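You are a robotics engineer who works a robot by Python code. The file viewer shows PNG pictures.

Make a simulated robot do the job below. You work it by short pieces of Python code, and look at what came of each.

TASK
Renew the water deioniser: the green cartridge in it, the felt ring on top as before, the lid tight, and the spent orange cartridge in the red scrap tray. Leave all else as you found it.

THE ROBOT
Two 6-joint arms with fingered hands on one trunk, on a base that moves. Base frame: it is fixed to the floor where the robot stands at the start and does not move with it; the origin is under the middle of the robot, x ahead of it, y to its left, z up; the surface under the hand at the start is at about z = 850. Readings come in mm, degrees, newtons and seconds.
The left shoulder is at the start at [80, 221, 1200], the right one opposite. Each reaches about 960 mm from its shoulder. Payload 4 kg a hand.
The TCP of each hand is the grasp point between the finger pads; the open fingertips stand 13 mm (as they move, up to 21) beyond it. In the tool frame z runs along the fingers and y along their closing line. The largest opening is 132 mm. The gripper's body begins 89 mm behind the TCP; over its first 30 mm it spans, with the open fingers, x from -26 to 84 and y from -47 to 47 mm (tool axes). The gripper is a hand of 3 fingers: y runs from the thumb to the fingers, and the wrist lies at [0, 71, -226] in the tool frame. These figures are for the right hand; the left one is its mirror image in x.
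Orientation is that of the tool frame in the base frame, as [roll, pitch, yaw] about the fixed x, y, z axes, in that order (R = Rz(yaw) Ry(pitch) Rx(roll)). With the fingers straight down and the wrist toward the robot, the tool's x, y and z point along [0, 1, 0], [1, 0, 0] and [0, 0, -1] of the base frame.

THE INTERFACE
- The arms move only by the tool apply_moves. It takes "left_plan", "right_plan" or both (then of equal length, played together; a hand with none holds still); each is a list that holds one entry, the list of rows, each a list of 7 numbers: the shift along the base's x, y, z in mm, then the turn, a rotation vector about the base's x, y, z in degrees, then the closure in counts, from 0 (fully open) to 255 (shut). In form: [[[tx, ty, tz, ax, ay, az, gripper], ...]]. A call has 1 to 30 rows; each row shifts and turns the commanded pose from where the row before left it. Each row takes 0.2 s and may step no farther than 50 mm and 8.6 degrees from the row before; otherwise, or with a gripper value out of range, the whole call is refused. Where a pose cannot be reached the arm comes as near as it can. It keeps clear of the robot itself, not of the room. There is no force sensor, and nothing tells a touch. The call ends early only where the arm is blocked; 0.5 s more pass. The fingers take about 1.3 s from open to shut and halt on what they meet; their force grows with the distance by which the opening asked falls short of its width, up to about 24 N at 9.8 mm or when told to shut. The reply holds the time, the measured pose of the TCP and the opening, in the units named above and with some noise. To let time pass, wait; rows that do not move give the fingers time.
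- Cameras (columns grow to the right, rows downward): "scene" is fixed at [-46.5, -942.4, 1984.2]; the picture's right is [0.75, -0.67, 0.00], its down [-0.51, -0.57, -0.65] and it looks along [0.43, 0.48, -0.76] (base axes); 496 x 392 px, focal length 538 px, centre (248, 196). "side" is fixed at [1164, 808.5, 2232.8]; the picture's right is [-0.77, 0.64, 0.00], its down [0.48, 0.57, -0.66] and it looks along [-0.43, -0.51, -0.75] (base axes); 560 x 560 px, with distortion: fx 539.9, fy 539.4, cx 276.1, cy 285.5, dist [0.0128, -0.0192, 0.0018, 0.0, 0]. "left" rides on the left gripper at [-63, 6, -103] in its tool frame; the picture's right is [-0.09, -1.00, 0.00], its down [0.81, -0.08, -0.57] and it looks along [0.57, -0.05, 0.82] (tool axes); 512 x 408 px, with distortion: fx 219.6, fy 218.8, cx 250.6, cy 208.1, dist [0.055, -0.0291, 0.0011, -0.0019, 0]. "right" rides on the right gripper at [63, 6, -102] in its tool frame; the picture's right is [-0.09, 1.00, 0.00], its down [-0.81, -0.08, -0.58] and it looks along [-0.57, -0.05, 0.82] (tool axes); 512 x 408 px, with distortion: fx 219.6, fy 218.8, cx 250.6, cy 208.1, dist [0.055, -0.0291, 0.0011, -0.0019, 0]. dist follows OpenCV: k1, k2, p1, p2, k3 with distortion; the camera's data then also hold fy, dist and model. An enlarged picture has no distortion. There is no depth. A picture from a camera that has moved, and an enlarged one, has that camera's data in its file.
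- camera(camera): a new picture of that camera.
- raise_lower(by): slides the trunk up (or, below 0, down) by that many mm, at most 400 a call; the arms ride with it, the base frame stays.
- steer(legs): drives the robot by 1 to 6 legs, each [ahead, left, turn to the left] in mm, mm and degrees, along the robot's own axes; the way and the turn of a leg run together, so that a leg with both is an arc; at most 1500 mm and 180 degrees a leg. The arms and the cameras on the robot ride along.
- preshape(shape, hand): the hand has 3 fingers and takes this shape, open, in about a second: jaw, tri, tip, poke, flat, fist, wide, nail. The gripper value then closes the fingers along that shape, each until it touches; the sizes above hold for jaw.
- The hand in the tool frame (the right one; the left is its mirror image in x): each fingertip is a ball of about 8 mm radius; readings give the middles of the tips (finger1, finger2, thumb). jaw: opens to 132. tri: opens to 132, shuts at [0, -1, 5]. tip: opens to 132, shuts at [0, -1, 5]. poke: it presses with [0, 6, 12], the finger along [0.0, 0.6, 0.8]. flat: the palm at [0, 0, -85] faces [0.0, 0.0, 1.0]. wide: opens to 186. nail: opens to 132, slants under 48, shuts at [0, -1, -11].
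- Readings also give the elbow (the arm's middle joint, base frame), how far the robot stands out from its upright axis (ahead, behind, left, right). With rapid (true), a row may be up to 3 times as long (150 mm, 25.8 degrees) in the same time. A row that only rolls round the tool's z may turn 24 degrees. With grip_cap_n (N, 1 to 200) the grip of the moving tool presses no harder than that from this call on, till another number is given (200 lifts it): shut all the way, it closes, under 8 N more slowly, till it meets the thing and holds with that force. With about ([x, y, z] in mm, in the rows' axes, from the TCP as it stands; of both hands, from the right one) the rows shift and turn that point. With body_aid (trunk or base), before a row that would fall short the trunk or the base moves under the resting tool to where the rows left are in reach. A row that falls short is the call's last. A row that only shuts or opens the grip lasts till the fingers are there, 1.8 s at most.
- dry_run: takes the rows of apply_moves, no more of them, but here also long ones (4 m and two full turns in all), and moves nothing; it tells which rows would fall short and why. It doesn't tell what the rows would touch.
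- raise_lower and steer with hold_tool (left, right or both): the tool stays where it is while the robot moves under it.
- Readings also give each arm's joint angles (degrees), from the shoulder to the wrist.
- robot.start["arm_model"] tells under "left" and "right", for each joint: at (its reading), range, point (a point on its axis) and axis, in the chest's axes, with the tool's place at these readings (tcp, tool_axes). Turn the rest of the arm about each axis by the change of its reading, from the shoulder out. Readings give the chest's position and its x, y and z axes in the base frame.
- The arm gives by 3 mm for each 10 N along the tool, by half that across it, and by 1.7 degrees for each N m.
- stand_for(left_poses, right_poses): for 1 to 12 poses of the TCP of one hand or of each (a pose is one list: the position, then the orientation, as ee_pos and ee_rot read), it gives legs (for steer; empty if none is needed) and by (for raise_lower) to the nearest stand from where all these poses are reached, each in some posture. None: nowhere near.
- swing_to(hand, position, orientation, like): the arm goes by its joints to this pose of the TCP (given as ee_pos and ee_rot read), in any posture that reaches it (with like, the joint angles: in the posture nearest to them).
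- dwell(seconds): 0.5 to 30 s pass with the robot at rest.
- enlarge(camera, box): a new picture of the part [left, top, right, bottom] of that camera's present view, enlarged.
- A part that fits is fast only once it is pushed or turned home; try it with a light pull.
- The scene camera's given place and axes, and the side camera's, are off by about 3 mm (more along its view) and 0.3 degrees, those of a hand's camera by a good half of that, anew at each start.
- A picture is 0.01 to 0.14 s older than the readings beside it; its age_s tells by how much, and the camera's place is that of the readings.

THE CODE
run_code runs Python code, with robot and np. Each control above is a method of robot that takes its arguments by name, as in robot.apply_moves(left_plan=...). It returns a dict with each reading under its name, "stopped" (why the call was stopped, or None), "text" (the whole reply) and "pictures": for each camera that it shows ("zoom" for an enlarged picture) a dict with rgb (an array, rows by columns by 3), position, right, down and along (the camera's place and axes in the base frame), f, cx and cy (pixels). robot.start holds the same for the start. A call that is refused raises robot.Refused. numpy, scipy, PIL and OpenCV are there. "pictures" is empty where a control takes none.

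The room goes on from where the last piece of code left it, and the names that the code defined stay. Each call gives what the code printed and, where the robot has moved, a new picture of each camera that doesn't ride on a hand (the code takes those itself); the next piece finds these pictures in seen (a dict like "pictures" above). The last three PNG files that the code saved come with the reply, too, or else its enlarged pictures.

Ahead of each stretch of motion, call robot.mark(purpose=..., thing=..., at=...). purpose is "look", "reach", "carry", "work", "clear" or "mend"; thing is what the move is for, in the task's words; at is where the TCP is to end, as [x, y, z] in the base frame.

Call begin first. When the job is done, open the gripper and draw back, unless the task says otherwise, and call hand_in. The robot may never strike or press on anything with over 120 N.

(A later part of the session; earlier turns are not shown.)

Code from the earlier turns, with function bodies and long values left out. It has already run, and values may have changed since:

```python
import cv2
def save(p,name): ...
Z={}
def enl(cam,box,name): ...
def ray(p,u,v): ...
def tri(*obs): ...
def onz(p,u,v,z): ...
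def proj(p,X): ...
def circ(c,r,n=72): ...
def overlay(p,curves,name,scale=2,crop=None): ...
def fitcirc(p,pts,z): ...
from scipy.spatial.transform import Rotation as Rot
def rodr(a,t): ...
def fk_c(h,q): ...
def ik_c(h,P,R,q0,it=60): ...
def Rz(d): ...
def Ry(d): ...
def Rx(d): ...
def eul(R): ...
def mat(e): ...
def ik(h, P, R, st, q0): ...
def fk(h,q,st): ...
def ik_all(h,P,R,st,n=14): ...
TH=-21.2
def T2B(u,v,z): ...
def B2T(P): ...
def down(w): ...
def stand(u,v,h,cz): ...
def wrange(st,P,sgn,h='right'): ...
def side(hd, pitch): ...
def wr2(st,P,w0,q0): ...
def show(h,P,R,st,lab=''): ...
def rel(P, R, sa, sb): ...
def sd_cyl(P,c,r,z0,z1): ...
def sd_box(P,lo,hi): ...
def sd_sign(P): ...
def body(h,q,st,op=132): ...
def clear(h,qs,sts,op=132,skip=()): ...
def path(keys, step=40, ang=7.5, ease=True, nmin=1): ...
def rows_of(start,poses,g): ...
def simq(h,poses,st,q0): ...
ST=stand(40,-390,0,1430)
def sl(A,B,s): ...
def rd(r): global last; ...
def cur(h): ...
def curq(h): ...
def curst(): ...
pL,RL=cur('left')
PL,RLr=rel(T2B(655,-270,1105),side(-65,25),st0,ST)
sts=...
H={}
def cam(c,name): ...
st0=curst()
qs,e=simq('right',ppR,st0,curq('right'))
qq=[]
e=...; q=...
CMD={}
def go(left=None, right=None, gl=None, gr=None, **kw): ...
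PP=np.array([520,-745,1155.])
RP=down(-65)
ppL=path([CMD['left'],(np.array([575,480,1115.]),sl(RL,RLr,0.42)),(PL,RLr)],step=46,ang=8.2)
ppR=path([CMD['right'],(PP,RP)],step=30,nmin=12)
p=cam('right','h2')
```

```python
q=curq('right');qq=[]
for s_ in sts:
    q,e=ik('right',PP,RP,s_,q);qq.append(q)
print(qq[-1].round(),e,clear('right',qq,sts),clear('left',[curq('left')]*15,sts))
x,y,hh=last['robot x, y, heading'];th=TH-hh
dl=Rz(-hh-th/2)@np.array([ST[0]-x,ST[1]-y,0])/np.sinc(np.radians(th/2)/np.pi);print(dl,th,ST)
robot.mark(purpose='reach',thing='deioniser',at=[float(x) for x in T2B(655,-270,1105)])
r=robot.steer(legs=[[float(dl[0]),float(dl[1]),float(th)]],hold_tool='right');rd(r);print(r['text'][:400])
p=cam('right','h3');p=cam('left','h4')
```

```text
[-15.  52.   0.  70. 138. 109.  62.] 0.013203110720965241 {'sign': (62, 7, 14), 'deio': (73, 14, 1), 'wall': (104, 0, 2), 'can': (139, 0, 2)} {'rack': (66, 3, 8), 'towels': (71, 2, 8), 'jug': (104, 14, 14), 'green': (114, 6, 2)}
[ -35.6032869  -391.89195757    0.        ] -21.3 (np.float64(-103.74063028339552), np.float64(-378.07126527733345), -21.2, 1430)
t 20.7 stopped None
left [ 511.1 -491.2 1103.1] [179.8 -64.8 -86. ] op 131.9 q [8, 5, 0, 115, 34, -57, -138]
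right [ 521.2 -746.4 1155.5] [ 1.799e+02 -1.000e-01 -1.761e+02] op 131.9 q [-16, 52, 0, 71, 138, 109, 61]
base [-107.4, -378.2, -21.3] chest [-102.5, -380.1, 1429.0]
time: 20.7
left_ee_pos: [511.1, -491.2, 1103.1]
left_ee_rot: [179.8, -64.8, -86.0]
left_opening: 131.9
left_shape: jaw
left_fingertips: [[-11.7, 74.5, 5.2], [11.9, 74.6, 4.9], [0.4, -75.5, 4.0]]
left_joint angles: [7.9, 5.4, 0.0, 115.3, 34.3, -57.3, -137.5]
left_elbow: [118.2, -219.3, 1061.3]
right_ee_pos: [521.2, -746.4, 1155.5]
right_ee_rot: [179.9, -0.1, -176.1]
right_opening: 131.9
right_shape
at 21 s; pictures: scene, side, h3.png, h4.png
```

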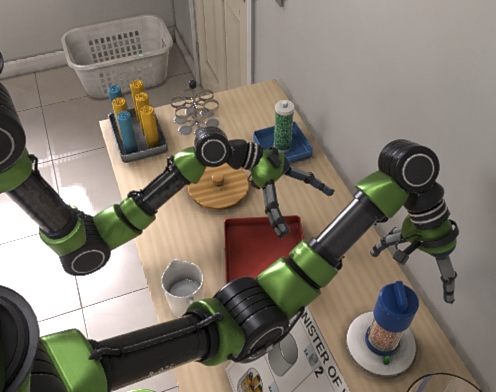

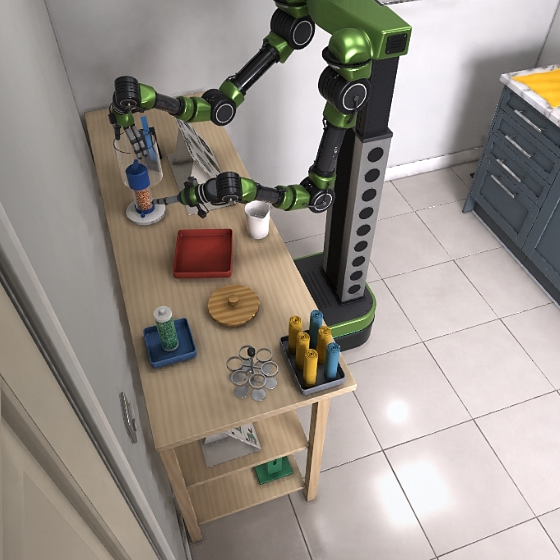

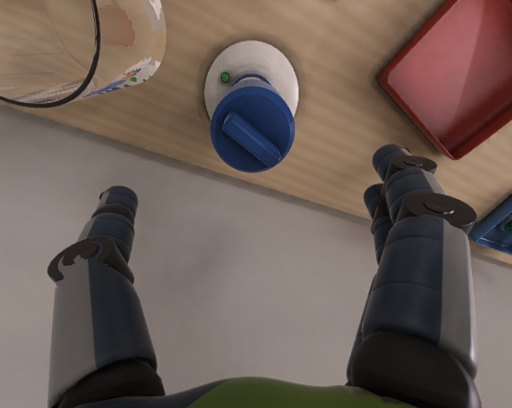

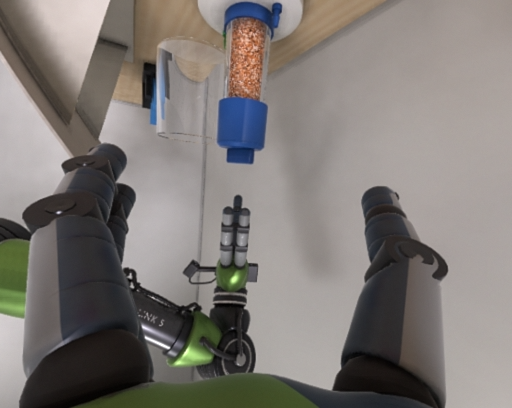

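```python
enl('right',[190,35,320,180],'f1')
enl('left',[170,0,330,170],'f2')
c=(520,-745.5)
cs=[circ((*c,1051),34),circ((*c,1047),39),circ((*c,992),39),circ((*c,864),75),circ((*c,880),37)]
overlay(Z['f1'],cs,'o1.png');overlay(Z['f2'],cs,'o2.png')
import os
os.remove('f1.png');os.remove('f2.png')
```

```text
f1 {'position': array([ 457.6, -744. , 1258.8]), 'right': array([0.0246, 0.9997, 0.0014]), 'down': array([ 0.82  , -0.021 ,  0.5721]), 'along': array([ 0.572 , -0.0129, -0.8202]), 'f': 632.3, 'cx': 243.0, 'cy': 490.4, 'age_s': 0.02, 'rgb': (410, 512, 3)}
f2 {'position': array([ 499.2, -371.3, 1091.6]), 'right': array([ 0.9907,  0.1061, -0.0852]), 'down': array([0.0652, 0.1801, 0.9815]), 'along': array([ 0.1194, -0.978 ,  0.1716]), 'f': 540.2, 'cx': 256.9, 'cy': 502.8, 'age_s': 0.025, 'rgb': (410, 512, 3)}
at 21 s; pictures: o1.png, o2.png
```

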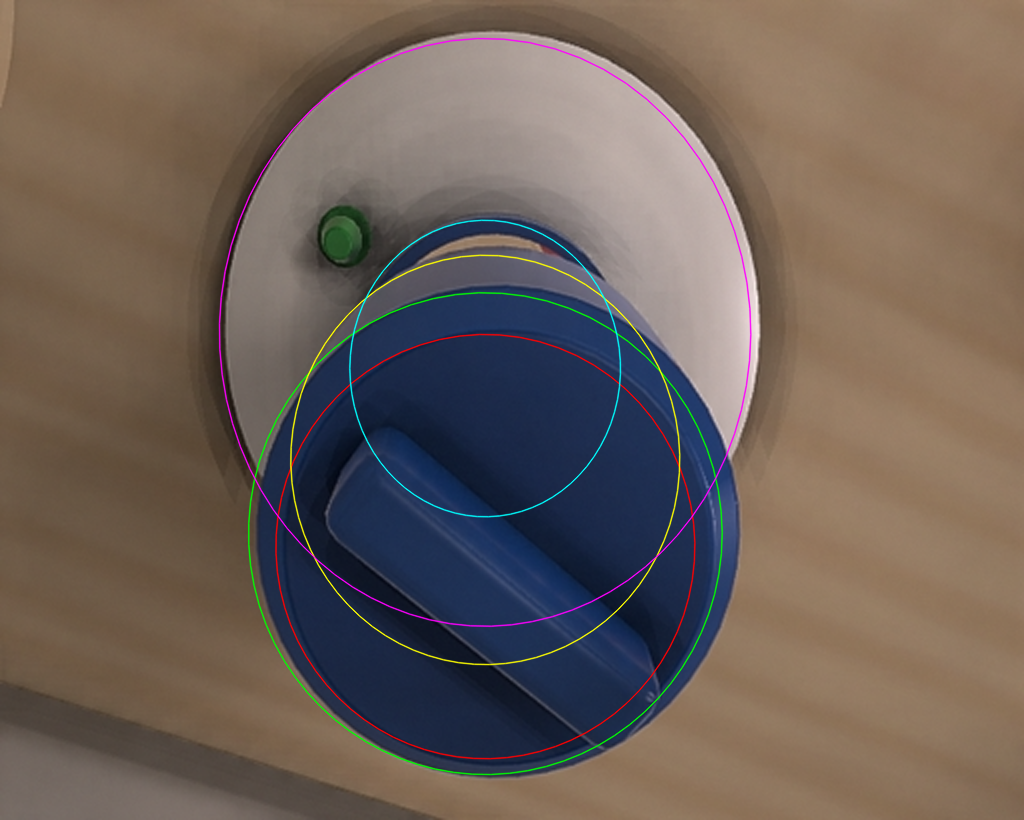

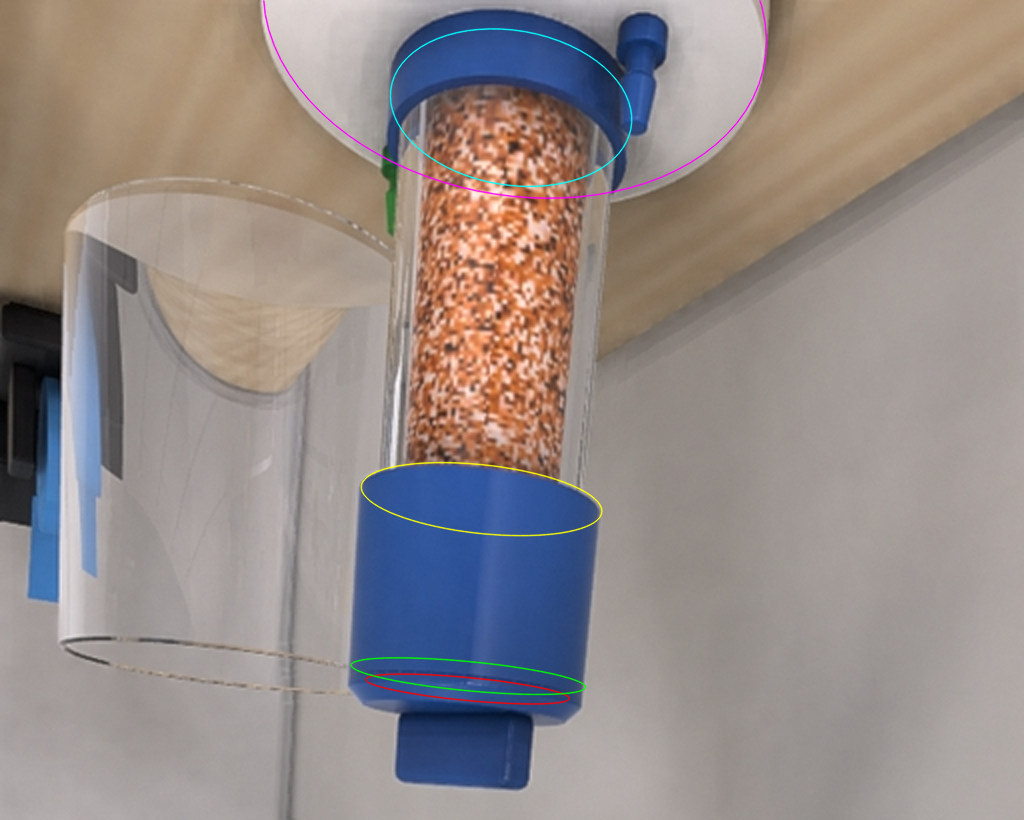

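```python
st=curst();AX=np.array([519.5,-743.5])
CMD['left']=(cur('left')[0]+[0,0,1.5],cur('left')[1]);CMD['right']=cur('right')
RH=side(-65,22);PH=np.array([*AX,933.])+2*RH[:,2]
ppL=path([CMD['left'],(PH-120*RH[:,2]+[0,0,8],RH),(PH-55*RH[:,2],RH),(PH,RH)],step=32)
qs,e=simq('left',ppL,st,curq('left'));print(len(ppL),e,qs.round(),clear('left',qs,st,skip=('deio',)))
W0=-104
ppR=path([CMD['right'],(np.array([*AX,1085.]),down(-86)),(np.array([*AX,1031.]),down(W0))],step=16,ang=6)
qs,e=simq('right',ppR,st,curq('right'));print(len(ppR),e,qs.round(),clear('right',qs,st,skip=('deio',)))
print(robot.dry_run(left_plan=[rows_of(CMD['left'],ppL,0)])['text'])
print(robot.dry_run(right_plan=[rows_of(CMD['right'],ppR,0)])['text'])
for w1 in (-20,-17,-15):
    pp=[(np.array([*AX,1031.]),down(w)) for w in np.linspace(W0,w1,13)[1:]]
    print(w1,robot.dry_run(right_plan=[rows_of(CMD['right'],ppR+pp,0)])['text'][:200])
```

```text
11 0.0 [[   6.    5.    0.  113.   34.  -54. -138.]
 [   3.    4.    0.  109.   33.  -49. -138.]
 [   0.    5.    0.  105.   32.  -43. -137.]
 [  -3.    5.    0.  100.   32.  -38. -137.]
 [  -6.    6.    0.   95.   30.  -33. -136.]
 [  -9.    8.    0.   90.   29.  -29. -134.]
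 [ -12.   10.    0.   85.   27.  -24. -132.]
 [ -14.   13.    0.   78.   24.  -20. -130.]
 [ -17.   17.    0.   71.   21.  -16. -127.]
 [ -19.   21.    0.   63.   17.  -11. -122.]
 [ -20.   22.    0.   60.   15.  -10. -120.]] {'sign': (25, 10, 10), 'red': (32, 8, 8), 'table': (39, 10, 8), 'jug': (43, 8, 12)}
9 0.0 [[-16.  52.   0.  69. 138. 109.  64.]
 [-16.  52.   0.  67. 137. 110.  69.]
 [-16.  52.   0.  64. 137. 111.  74.]
 [-16.  52.   0.  61. 137. 112.  80.]
 [-16.  52.   0.  58. 137. 113.  86.]
 [-16.  52.   0.  54. 138. 114.  92.]
 [-15.  53.   0.  50. 139. 114.  98.]
 [-15.  55.   0.  45. 141. 115. 105.]
 [-15.  55.   0.  43. 142. 115. 108.]] {'can': (58, 7, 2), 'wall': (62, 8, 10), 'sign': (91, 6, 13), 'table': (166, 8, 0)}
every row is in reach
left fingertips at the last pose, as now bent (base frame): [[446.0, -751.0, 919.0], [446.0, -760.0, 941.0], [595.0, -745.0, 930.0]]
every row is in reach
right fingertips at the last pose, as now bent (base frame): [[551.0, -677.0, 1026.0], [571.0, -691.0, 1026.0], [475.0, -805.0, 1027.0]]
-20 every row is in reach
right fingertips at the last pose, as now bent (base frame): [[455.0, -704.0, 1026.0], [471.0, -686.0, 1026.0], [575.0, -793.0, 1027.0]]
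-17 every row is in reach
right fingertips at the last pose, as now bent (base frame): [[453.0, -708.0, 1026.0], [468.0, -689.0, 1026.0], [577.0, -790.0, 1027.0]]
-15 every row is in reach
right fingertips at the last pose, as now bent (base frame): [[452.0, -710.0, 1026.0], [466.0, -691.0, 1026.0], [579.0, -788.0, 1027.0]]
at 21 s; pictures: scene, side
```

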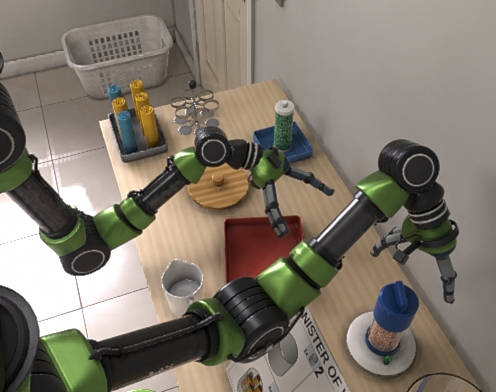

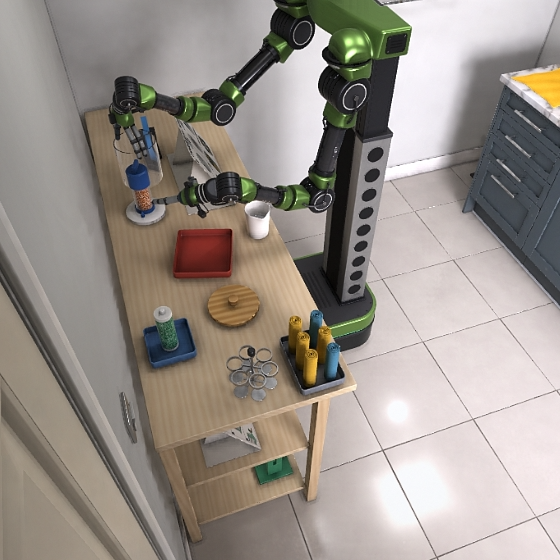

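```python
RH=side(-67,22);PH=np.array([*AX,933.])+2*RH[:,2]
ppL=path([CMD['left'],(PH-120*RH[:,2]+[0,0,10],RH),(PH-55*RH[:,2],RH),(PH,RH)],step=32)
W0=-102
ppR=path([CMD['right'],(np.array([*AX,1085.]),down(-85)),(np.array([*AX,1031.]),down(W0))],step=16,ang=6,nmin=len(ppL))
robot.mark(purpose='reach',thing='deioniser and its lid',at=[*map(float,AX),1031])
r=go(left=ppL,right=ppR,gl=np.linspace(0,40,len(ppL)),gr=np.linspace(0,45,len(ppR)))
enl('right',[130,60,400,330],'g1');enl('left',[90,20,420,408],'g2');enl('side',[100,120,220,240],'g3')
```

```text
t 24.5 stopped None
left [ 519.1 -745.2  932.3] [179.6 -67.9 -87.9] op 111.4 q [-20, 23, 0, 61, 27, -11, -133]
right [ 519.5 -743.4 1030.3] [-179.8   -0.2  147. ] op 108.2 q [-15, 54, 0, 45, 141, 114, 105]
base [-107.4, -378.2, -21.3] chest [-101.9, -380.2, 1430.0]
left err [-0.5  0.2  0. ] [ 0.1  0.2 -0.1]
right err [ 0.   0.1 -0.7] [-0.1  0.3  0.2]
g1 {'position': array([ 469.9, -705. , 1132.3]), 'right': array([ 0.6213,  0.7835, -0.0015]), 'down': array([ 0.6431, -0.5088,  0.5723]), 'along': array([ 0.4476, -0.3565, -0.82  ]), 'f': 337.3, 'cx': 234.0, 'cy': 224.5, 'age_s': 0.04, 'rgb': (410, 512, 3)}
g2 {'position': array([ 508.7, -627.6,  913.1]), 'right': array([ 0.9939,  0.0664, -0.0875]), 'down': array([0.0701, 0.2292, 0.9709]), 'along': array([ 0.0845, -0.9711,  0.2232]), 'f': 235.4, 'cx': 250.5, 'cy': 199.0, 'age_s': 0.045, 'rgb': (410, 512, 3)}
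g3 {'position': array([1164. ,  808.5, 2232.8]), 'right': array([-0.7652,  0.6438,  0.    ]), 'down': array([ 0.4823,  0.5732, -0.6624]), 'along': array([-0.4265, -0.5069, -0.7491]), 'f': 2515.6, 'cx': 820.6, 'cy': 772.2, 'age_s': 0.014, 'rgb': (560, 560, 3)}
at 25 s; pictures: scene, side, g1.png, g2.png, g3.png
```

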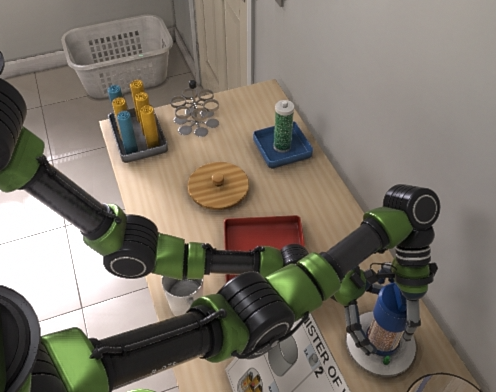

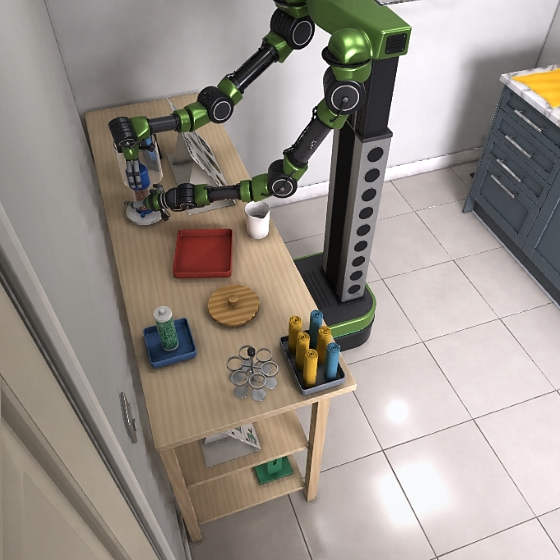

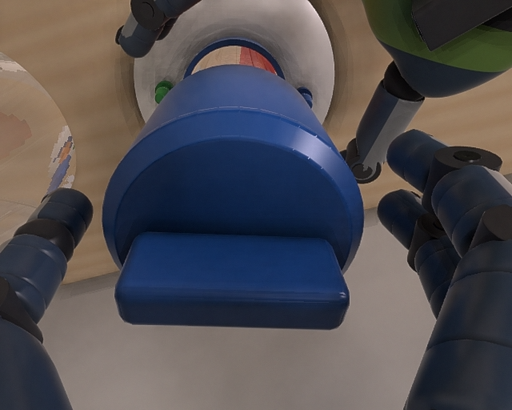

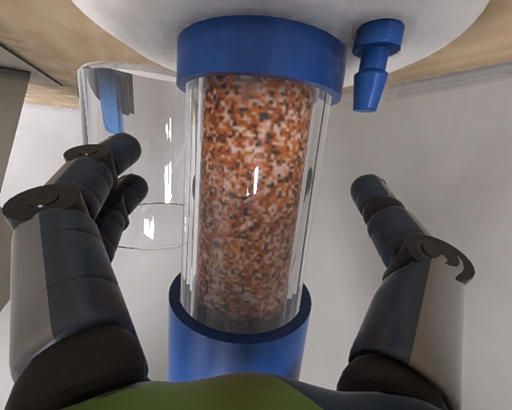

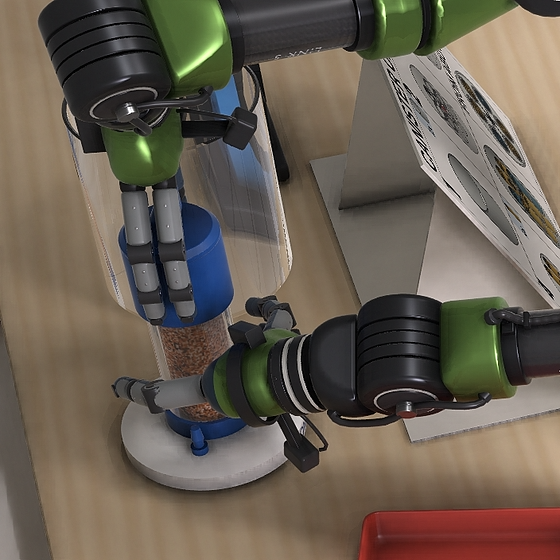

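```python
def tips(h):
    P,R=cur(h);return [P+R@np.array(t) for t in last[h+'_fingertips']]
def ball(p,c,r):
    c=np.array(c,float);d=c-p['position'];d/=np.linalg.norm(d);a=np.cross(d,[0.3,0.2,1]);a/=np.linalg.norm(a);b=np.cross(d,a)
    t=np.linspace(0,2*np.pi,41)[:,None];return c+r*(a*np.cos(t)+b*np.sin(t))
print(last['left_fingertips'],last['right_fingertips'])
c=AX
overlay(Z['g1'],[circ((*c,1058),34),circ((*c,1053),39),circ((*c,992),39),circ((*c,864),75),circ((*c,886),37)]+[ball(Z['g1'],t,8) for t in tips('right')],'o1.png')
overlay(Z['g2'],[circ((*c,992),39),circ((*c,992),33.5),circ((*c,864),75),circ((*c,886),37.5),circ((*c,866),37.5)]+[ball(Z['g2'],t,8) for t in tips('left')],'o2.png')
```

```text
[[-11.7, 63.7, 4.1], [12.3, 64.2, 4.6], [1.0, -65.6, 4.2]] [[11.7, 62.3, 4.8], [-12.0, 63.6, 4.4], [0.0, -62.9, 3.6]]
at 25 s; pictures: o1.png, o2.png
```

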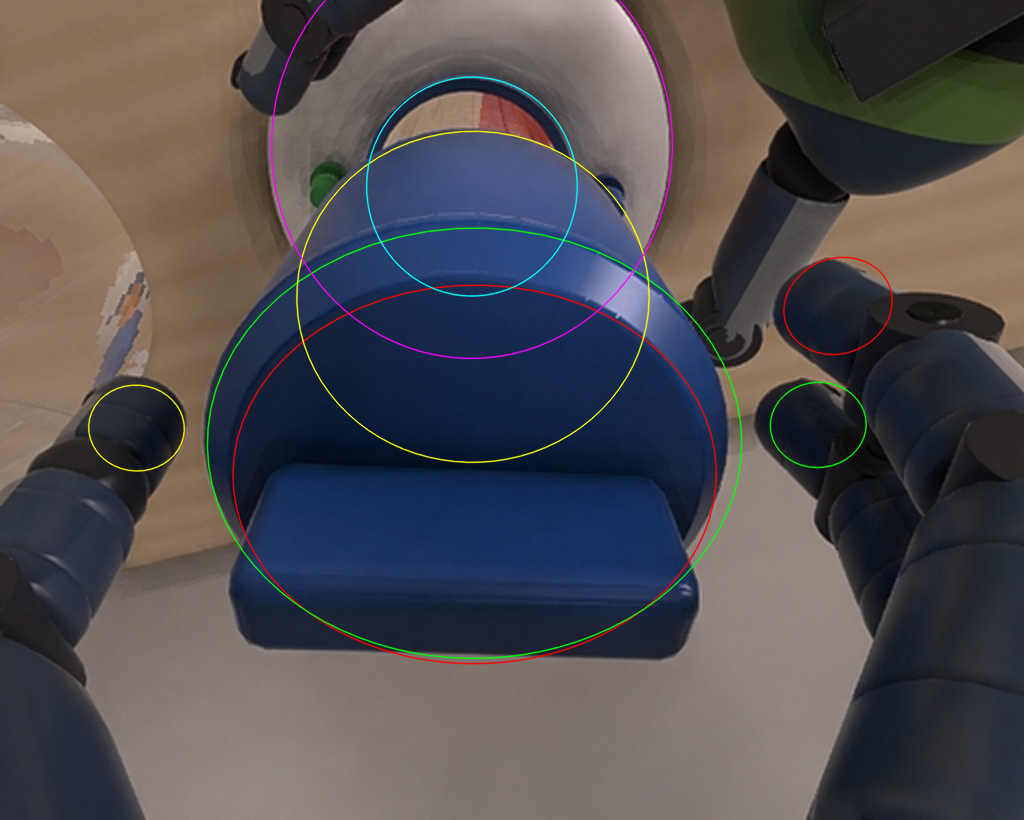

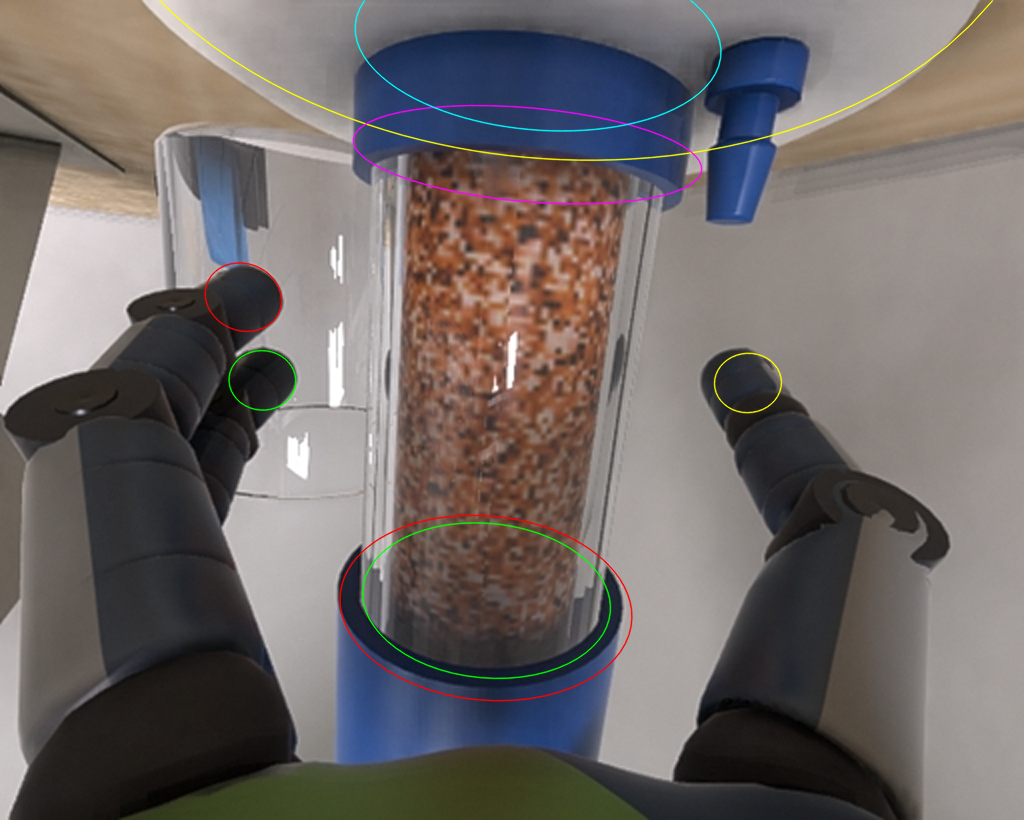

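```python
robot.mark(purpose='work',thing='deioniser lid',at=[*map(float,AX),1031])
r=go(left=[CMD['left']],right=[CMD['right']],gl=255,gr=255)
print(last['left_fingertips'],last['right_fingertips'])
enl('right',[130,60,400,330],'g1');enl('left',[90,20,420,408],'g2')
```

```text
t 27.2 stopped None
left [ 518.8 -744.8  932.6] [179.6 -67.9 -88. ] op 57.8 q [-19, 23, 0, 61, 28, -11, -133]
right [ 519.2 -743.1 1029.8] [179.9  -0.3 146.9] op 68.3 q [-15, 54, 0, 46, 141, 115, 105]
base [-107.4, -378.2, -21.3] chest [-102.0, -381.2, 1429.7]
left err [-0.8  0.6  0.3] [ 0.1  0.2 -0.2]
right err [-0.3  0.4 -1.2] [0.2 0.2 0.1]
[[-11.5, 39.2, 4.8], [12.4, 36.5, 4.6], [0.5, -36.7, 2.5]] [[12.7, 42.8, 5.3], [-12.1, 42.7, 4.8], [0.2, -44.0, 3.7]]
g1 {'position': array([ 468.7, -704.5, 1132.6]), 'right': array([0.6218, 0.7832, 0.0017]), 'down': array([ 0.6423, -0.5111,  0.5711]), 'along': array([ 0.4481, -0.354 , -0.8209]), 'f': 337.3, 'cx': 234.0, 'cy': 224.5, 'age_s': 0.031, 'rgb': (410, 512, 3)}
g2 {'position': array([ 510.8, -626.6,  911.9]), 'right': array([ 0.994 ,  0.0653, -0.0879]), 'down': array([0.0709, 0.2282, 0.971 ]), 'along': array([ 0.0835, -0.9714,  0.2222]), 'f': 235.4, 'cx': 250.5, 'cy': 199.0, 'age_s': 0.035, 'rgb': (410, 512, 3)}
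at 27 s; pictures: scene, side, g1.png, g2.png
```

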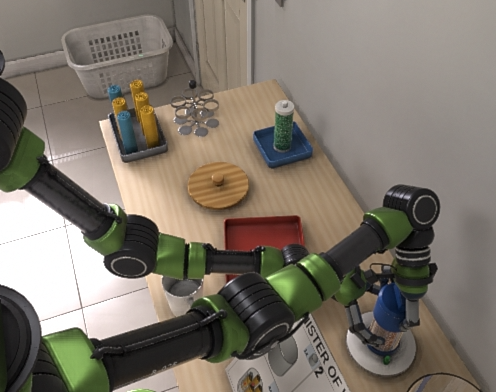

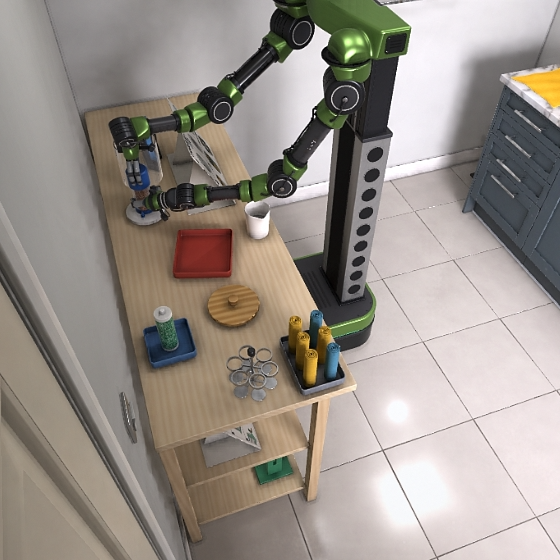

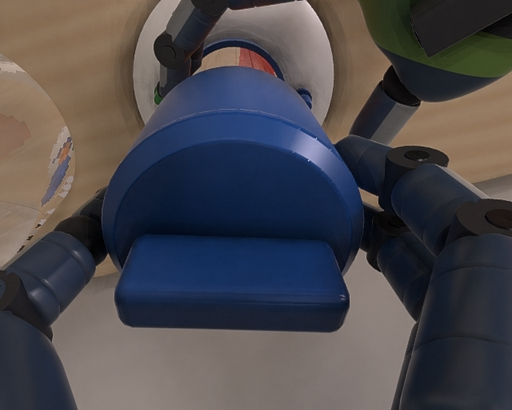

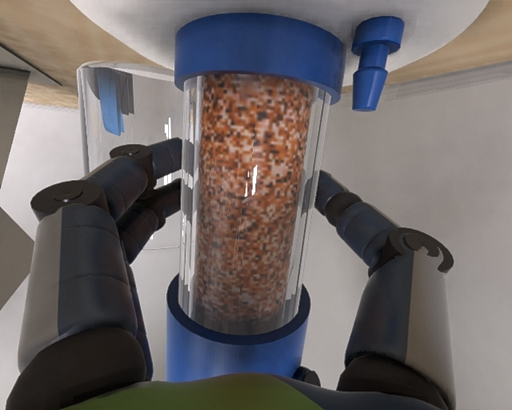

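```python
def stroke(w0,w1,z0,z1,per=8.0,ax=None):
    ax=AX if ax is None else ax
    n=int(np.ceil(abs(w1-w0)/per))+1;wt=np.ones(n);wt[0]=wt[-1]=0.5;s=np.cumsum(wt)/wt.sum()
    return [(np.array([*ax,z0+(z1-z0)*t]),down(w0+(w1-w0)*t)) for t in s]
W1=-16
r=go(right=stroke(W0,W1,1031,1032),gr=255)
print(last['left_fingertips'],last['right_fingertips'])
enl('right',[130,60,400,330],'g1');enl('left',[90,20,420,408],'g2')
```

```text
t 30.2 stopped None
left [ 518.7 -744.7  932.6] [179.6 -67.9 -88. ] op 57.7 q [-20, 23, 0, 60, 28, -11, -133]
right [ 519.1 -743.  1030.7] [ 179.9    0.  -127.3] op 68.2 q [-13, 36, 0, 79, 162, 79, 26]
base [-107.4, -378.2, -21.3] chest [-102.2, -380.1, 1428.5]
right err [-0.4  0.5 -1.3] [ 0.1  0.1 -0.1]
[[-11.5, 39.2, 4.8], [12.4, 36.5, 4.6], [0.5, -36.7, 2.5]] [[12.7, 42.8, 5.3], [-12.1, 42.7, 4.8], [0.2, -44.0, 3.7]]
g1 {'position': array([ 475.7, -789.3, 1134.2]), 'right': array([-0.7363,  0.6767,  0.0025]), 'down': array([0.5553, 0.6021, 0.5737]), 'along': array([ 0.3867,  0.4237, -0.8191]), 'f': 337.3, 'cx': 234.0, 'cy': 224.5, 'age_s': 0.037, 'rgb': (410, 512, 3)}
g2 {'position': array([ 510.6, -626.6,  911.8]), 'right': array([ 0.9939,  0.0657, -0.0886]), 'down': array([0.0714, 0.2289, 0.9708]), 'along': array([ 0.084 , -0.9712,  0.2228]), 'f': 235.4, 'cx': 250.5, 'cy': 199.0, 'age_s': 0.041, 'rgb': (410, 512, 3)}
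at 30 s; pictures: scene, side, g1.png, g2.png
```

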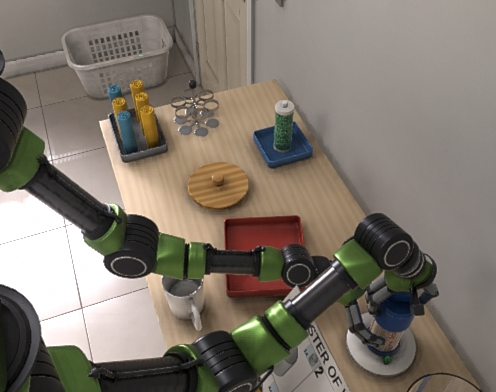

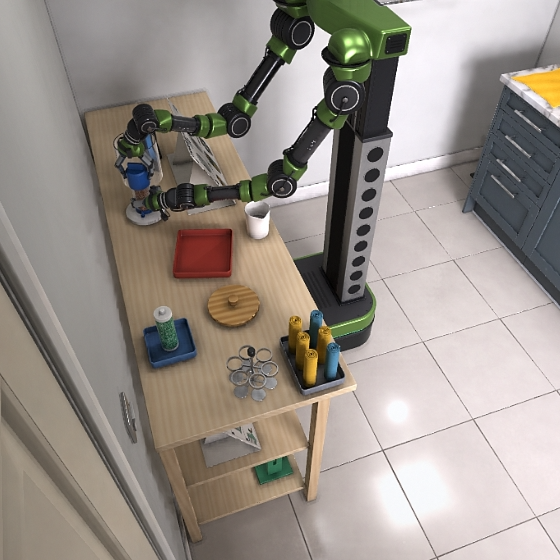

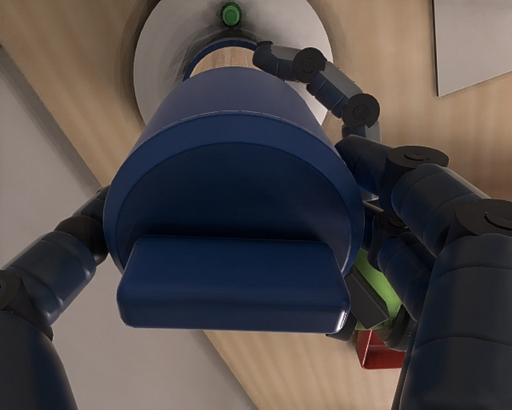

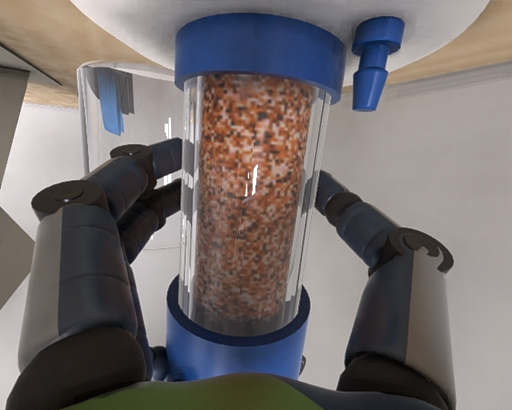

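```python
def lid_edge(p):
    # height of the lid's lower edge, seen by the left camera (near side)
    d=np.array(p['position'][:2])-AX;d/=np.linalg.norm(d)
    zs=np.arange(975,1020,0.1);out=[]
    im=np.asarray(p['rgb']).astype(np.float32)
    for a in (-15,0,15):
        dd=Rz(a)[:2,:2]@d
        q=proj(p,np.c_[np.tile(AX+38*dd,(len(zs),1)),zs]).astype(np.float32)
        c=cv2.remap(im,q[:,0][None],q[:,1][None],cv2.INTER_LINEAR)[0]
        b=c[:,2];g=np.convolve(np.gradient(b),np.ones(7)/7,'same');g[:5]=0;g[-5:]=0
        out.append(zs[g.argmax()])
    return np.round(out,1)
print(lid_edge(Z['g2']))
def restroke(wa,wb,z0,z1,per=8.0):
    # hand at wb: open, roll back to wa, shut, turn to wb
    P0=CMD['right'][0];n=int(np.ceil(abs(wa-wb)/22))
    back=[(P0,down(w)) for w in np.linspace(wb,wa,n+1)[1:]]
    pp=[CMD['right']]+back+[back[-1]];g=[80]*(n+1)+[255]
    s=stroke(wa,wb,z0,z1,per)
    return pp+s,g+[255]*len(s)
pp,g=restroke(W0,W1,1032,1033.5)
r=go(right=pp,gr=g)
enl('right',[130,60,400,330],'g1');p=enl('left',[90,20,420,408],'g2');print(lid_edge(p))
```

```text
[991.  991.1 991. ]
t 36.1 stopped None
left [ 518.7 -744.7  932.5] [179.5 -68.  -87.7] op 57.7 q [-20, 23, 0, 61, 27, -11, -133]
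right [ 519.6 -743.4 1033. ] [ 179.9    0.  -127.2] op 68.3 q [-13, 36, 0, 79, 162, 79, 26]
base [-107.4, -378.2, -21.3] chest [-101.9, -380.5, 1428.5]
right err [ 0.1  0.1 -0.5] [0.1 0.1 0. ]
g1 {'position': array([ 476.1, -788.7, 1135. ]), 'right': array([-0.7386,  0.6742,  0.0032]), 'down': array([0.5536, 0.6039, 0.5734]), 'along': array([ 0.3847,  0.4253, -0.8193]), 'f': 337.3, 'cx': 234.0, 'cy': 224.5, 'age_s': 0.032, 'rgb': (410, 512, 3)}
g2 {'position': array([ 510.6, -626.6,  911.8]), 'right': array([ 0.9938,  0.0661, -0.0886]), 'down': array([0.0713, 0.2288, 0.9709]), 'along': array([ 0.0844, -0.9712,  0.2227]), 'f': 235.4, 'cx': 250.5, 'cy': 199.0, 'age_s': 0.037, 'rgb': (410, 512, 3)}
[991.7 991.8 991.9]
at 36 s; pictures: scene, side, g1.png, g2.png
```

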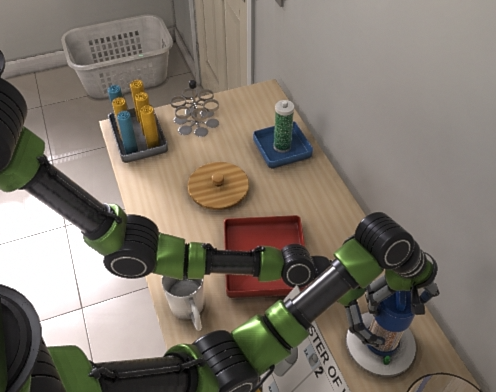

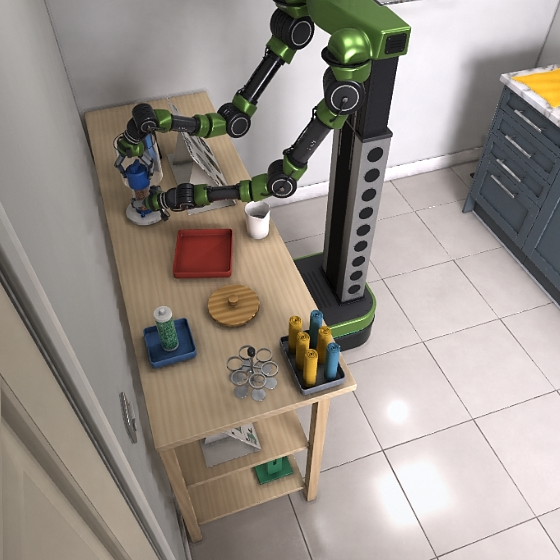

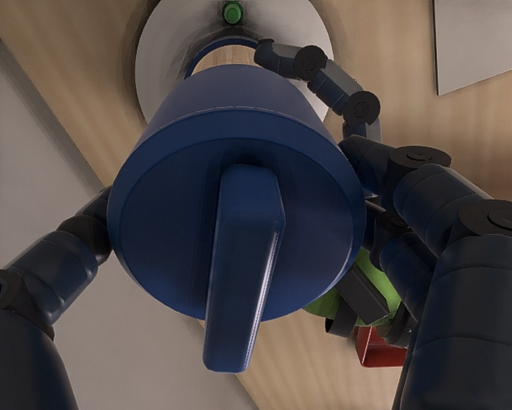

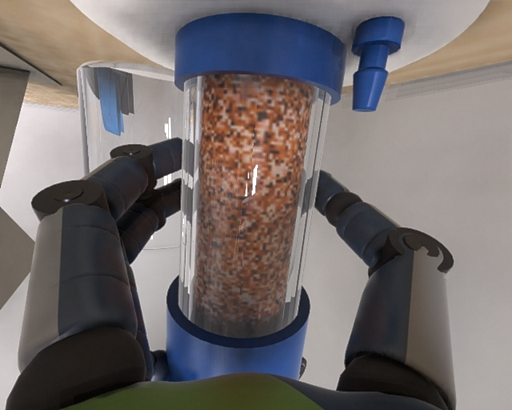

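```python
pp,g=restroke(W0,W1,1033.5,1036)
r=go(right=pp,gr=g)
enl('right',[130,60,400,330],'g1');p=enl('left',[90,20,420,408],'g2');print(lid_edge(p))
```

```text
t 42.5 stopped None
left [ 518.3 -744.5  932.4] [179.5 -68.  -87.6] op 57.5 q [-20, 23, 0, 61, 27, -11, -132]
right [ 518.3 -742.7 1034.2] [ 180.     0.  -127.1] op 68.8 q [-13, 36, 0, 79, 162, 80, 26]
base [-107.4, -378.2, -21.3] chest [-102.2, -380.1, 1428.5]
right err [-1.2  0.8 -1.8] [0.  0.  0.1]
g1 {'position': array([ 476.5, -788.9, 1136. ]), 'right': array([-0.7374,  0.6755, -0.0017]), 'down': array([0.5524, 0.6045, 0.5741]), 'along': array([ 0.3888,  0.4224, -0.8189]), 'f': 337.3, 'cx': 234.0, 'cy': 224.5, 'age_s': 0.043, 'rgb': (410, 512, 3)}
g2 {'position': array([ 510.7, -627.5,  912.1]), 'right': array([ 0.9936,  0.0678, -0.0905]), 'down': array([0.0727, 0.2301, 0.9704]), 'along': array([ 0.0867, -0.9708,  0.2236]), 'f': 235.4, 'cx': 250.5, 'cy': 199.0, 'age_s': 0.014, 'rgb': (410, 512, 3)}
[992.4 992.4 992.5]
at 43 s; pictures: scene, side, g1.png, g2.png
```

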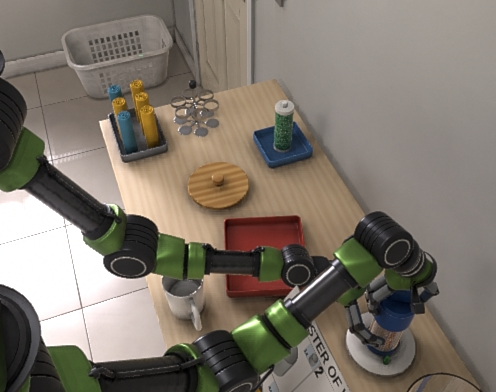

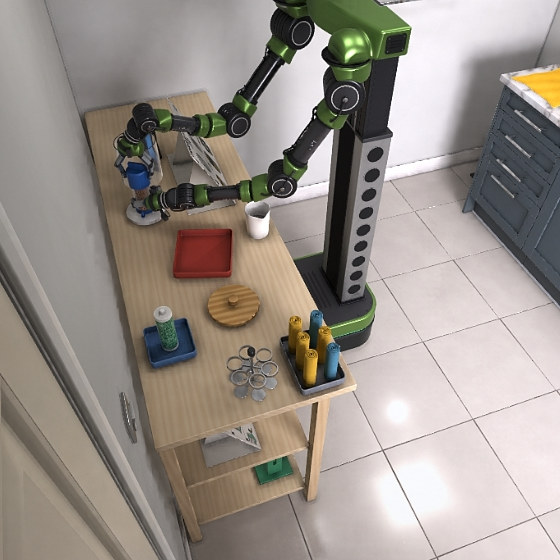

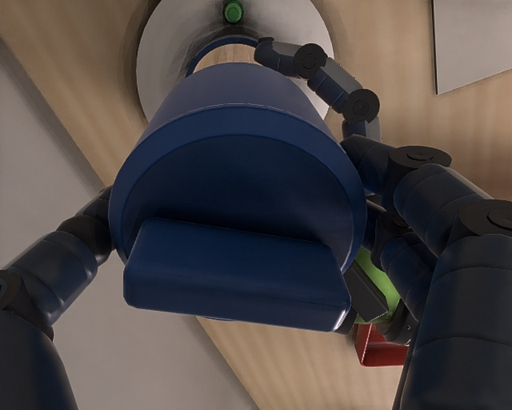

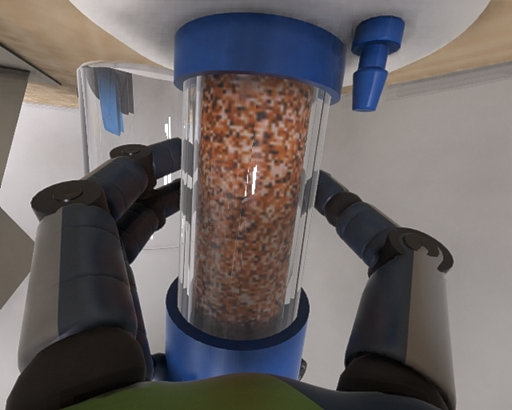

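```python
pp,g=restroke(W0,W1,1036,1038.5)
r=go(right=pp,gr=g)
enl('right',[130,60,400,330],'g1');p=enl('left',[90,20,420,408],'g2');print(lid_edge(p))
```

```text
t 48.9 stopped None
left [ 518.7 -745.8  932.3] [179.5 -68.  -87.7] op 57.5 q [-20, 23, 0, 61, 27, -11, -132]
right [ 520.  -743.2 1034.8] [ 179.8    0.2 -127.2] op 69.4 q [-13, 36, 0, 80, 162, 80, 26]
base [-107.4, -378.2, -21.3] chest [-101.9, -379.9, 1428.5]
right err [ 0.5  0.3 -3.7] [0.3 0.  0. ]
g1 {'position': array([ 476. , -790. , 1137.9]), 'right': array([-0.7384,  0.6744,  0.0041]), 'down': array([0.5522, 0.6012, 0.5776]), 'along': array([ 0.3871,  0.4288, -0.8162]), 'f': 337.3, 'cx': 234.0, 'cy': 224.5, 'age_s': 0.02, 'rgb': (410, 512, 3)}
g2 {'position': array([ 510.7, -627.4,  912.1]), 'right': array([ 0.9937,  0.0671, -0.0904]), 'down': array([0.0728, 0.2302, 0.9704]), 'along': array([ 0.086 , -0.9708,  0.2237]), 'f': 235.4, 'cx': 250.5, 'cy': 199.0, 'age_s': 0.025, 'rgb': (410, 512, 3)}
[993.4 993.5 993.6]
at 49 s; pictures: scene, side, g1.png, g2.png
```

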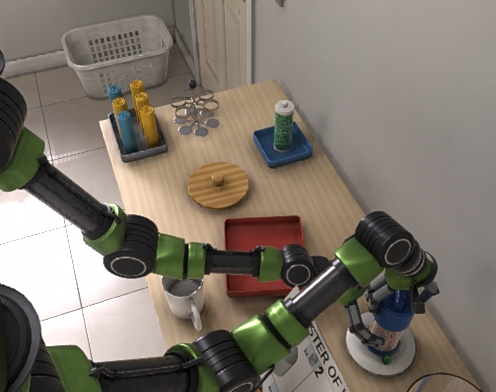

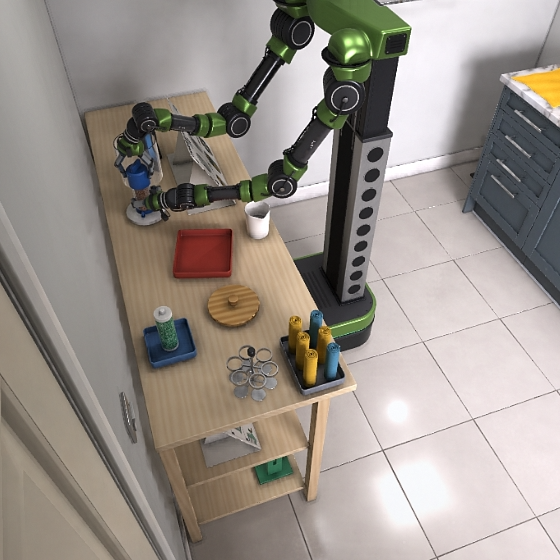

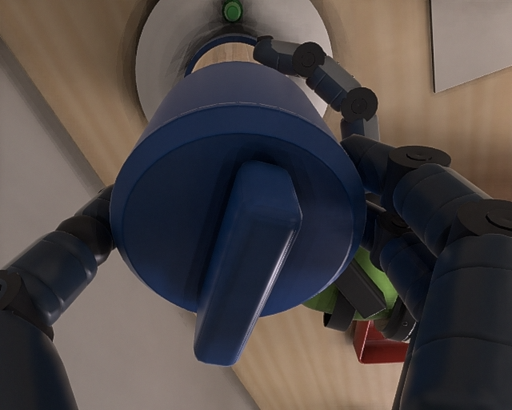

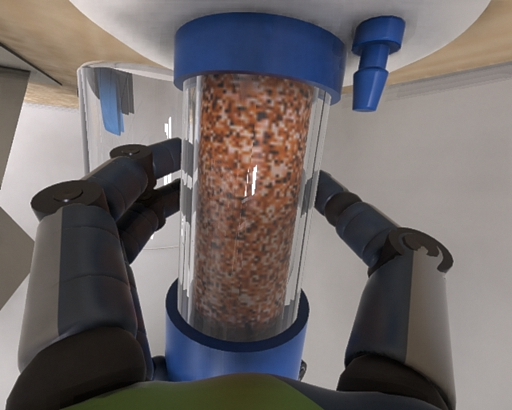

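```python
def restroke(wa,wb,z0,z1,per=8.0,wend=None):
    P0=CMD['right'][0];sg=np.sign(wa-wb);wm=wa-sg*7
    n=int(np.ceil(abs(wm-wb)/23))
    back=[(P0,down(w)) for w in np.linspace(wb,wm,n+1)[1:]]+[(np.array([*AX,z0]),down(wa))]
    pp=[CMD['right']]+back+[back[-1]];g=[80]*(n+2)+[255]
    s=stroke(wa,wb if wend is None else wend,z0,z1,per)
    return pp+s,g+[255]*len(s)
pp,g=restroke(W0,W1,1033,1035.5)
r=go(right=pp,gr=g)
enl('right',[130,60,400,330],'g1');p=enl('left',[90,20,420,408],'g2');print(lid_edge(p))
```

```text
t 55.3 stopped None
left [ 518.7 -745.9  932.3] [179.5 -68.  -87.6] op 57.5 q [-20, 23, 0, 61, 27, -11, -132]
right [ 520.1 -743.  1032.7] [ 179.9    0.  -127.1] op 68.4 q [-13, 36, 0, 79, 162, 79, 26]
base [-107.4, -378.2, -21.3] chest [-102.3, -380.2, 1428.5]
right err [ 0.6  0.5 -2.8] [0.1 0.1 0.1]
g1 {'position': array([ 477.5, -788.9, 1134.5]), 'right': array([-0.738 ,  0.6748,  0.0012]), 'down': array([0.5524, 0.6031, 0.5755]), 'along': array([ 0.3876,  0.4253, -0.8179]), 'f': 337.3, 'cx': 234.0, 'cy': 224.5, 'age_s': 0.031, 'rgb': (410, 512, 3)}
g2 {'position': array([ 510.6, -627.5,  912.1]), 'right': array([ 0.9936,  0.0679, -0.0902]), 'down': array([0.0724, 0.23  , 0.9705]), 'along': array([ 0.0867, -0.9708,  0.2235]), 'f': 235.4, 'cx': 250.5, 'cy': 199.0, 'age_s': 0.035, 'rgb': (410, 512, 3)}
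[994.2 994.3 994.4]
at 55 s; pictures: scene, side, g1.png, g2.png
```

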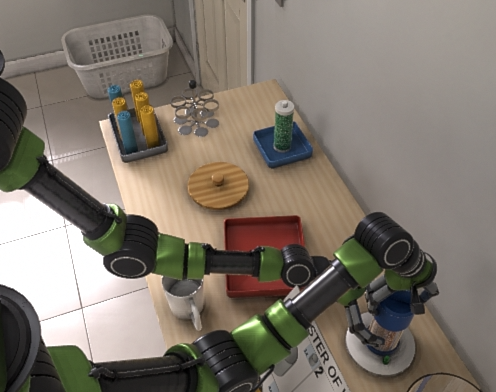

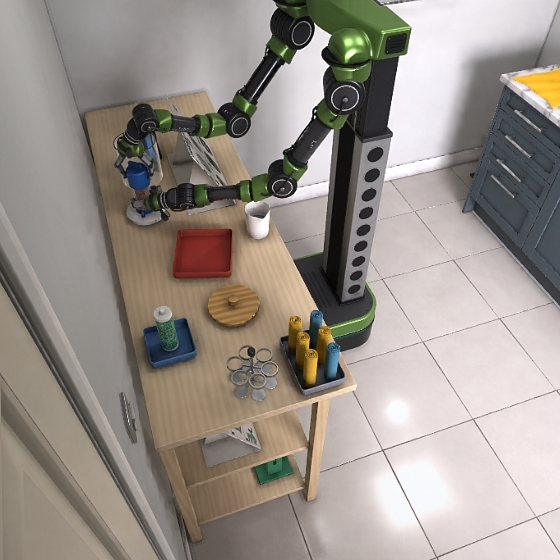

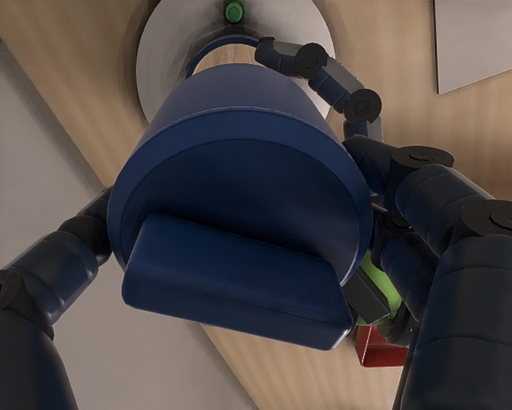

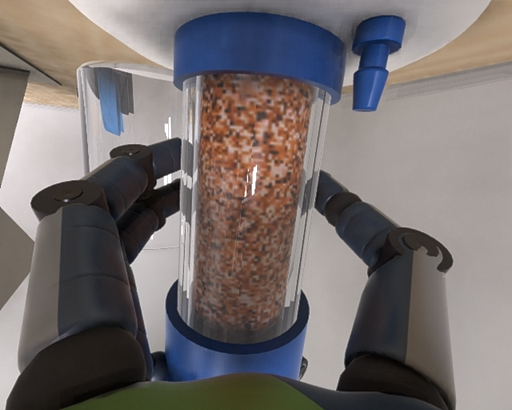

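```python
pp,g=restroke(W0,W1,1033,1037.5)
r=go(right=pp,gr=g)
enl('right',[130,60,400,330],'g1');p=enl('left',[90,20,420,408],'g2');print(lid_edge(p))
```

```text
t 61.7 stopped None
left [ 518.9 -745.9  932.3] [179.5 -68.  -87.6] op 57.3 q [-20, 22, 0, 61, 26, -11, -132]
right [ 519.5 -741.7 1031.6] [ 1.799e+02 -1.000e-01 -1.271e+02] op 69.4 q [-13, 36, 0, 79, 162, 80, 26]
base [-107.4, -378.2, -21.3] chest [-100.2, -380.3, 1428.5]
right err [ 0.   1.8 -5.9] [-0.   0.1  0.1]
g1 {'position': array([ 476.3, -788.8, 1135.9]), 'right': array([-0.7379,  0.6748,  0.0025]), 'down': array([0.554 , 0.6037, 0.5731]), 'along': array([ 0.3853,  0.4243, -0.8194]), 'f': 337.3, 'cx': 234.0, 'cy': 224.5, 'age_s': 0.041, 'rgb': (410, 512, 3)}
g2 {'position': array([ 510.7, -627.5,  912.1]), 'right': array([ 0.9936,  0.0688, -0.0896]), 'down': array([0.0715, 0.2302, 0.9705]), 'along': array([ 0.0874, -0.9707,  0.2238]), 'f': 235.4, 'cx': 250.5, 'cy': 199.0, 'age_s': 0.046, 'rgb': (410, 512, 3)}
[995.2 995.3 995.5]
at 62 s; pictures: scene, side, g1.png, g2.png
```

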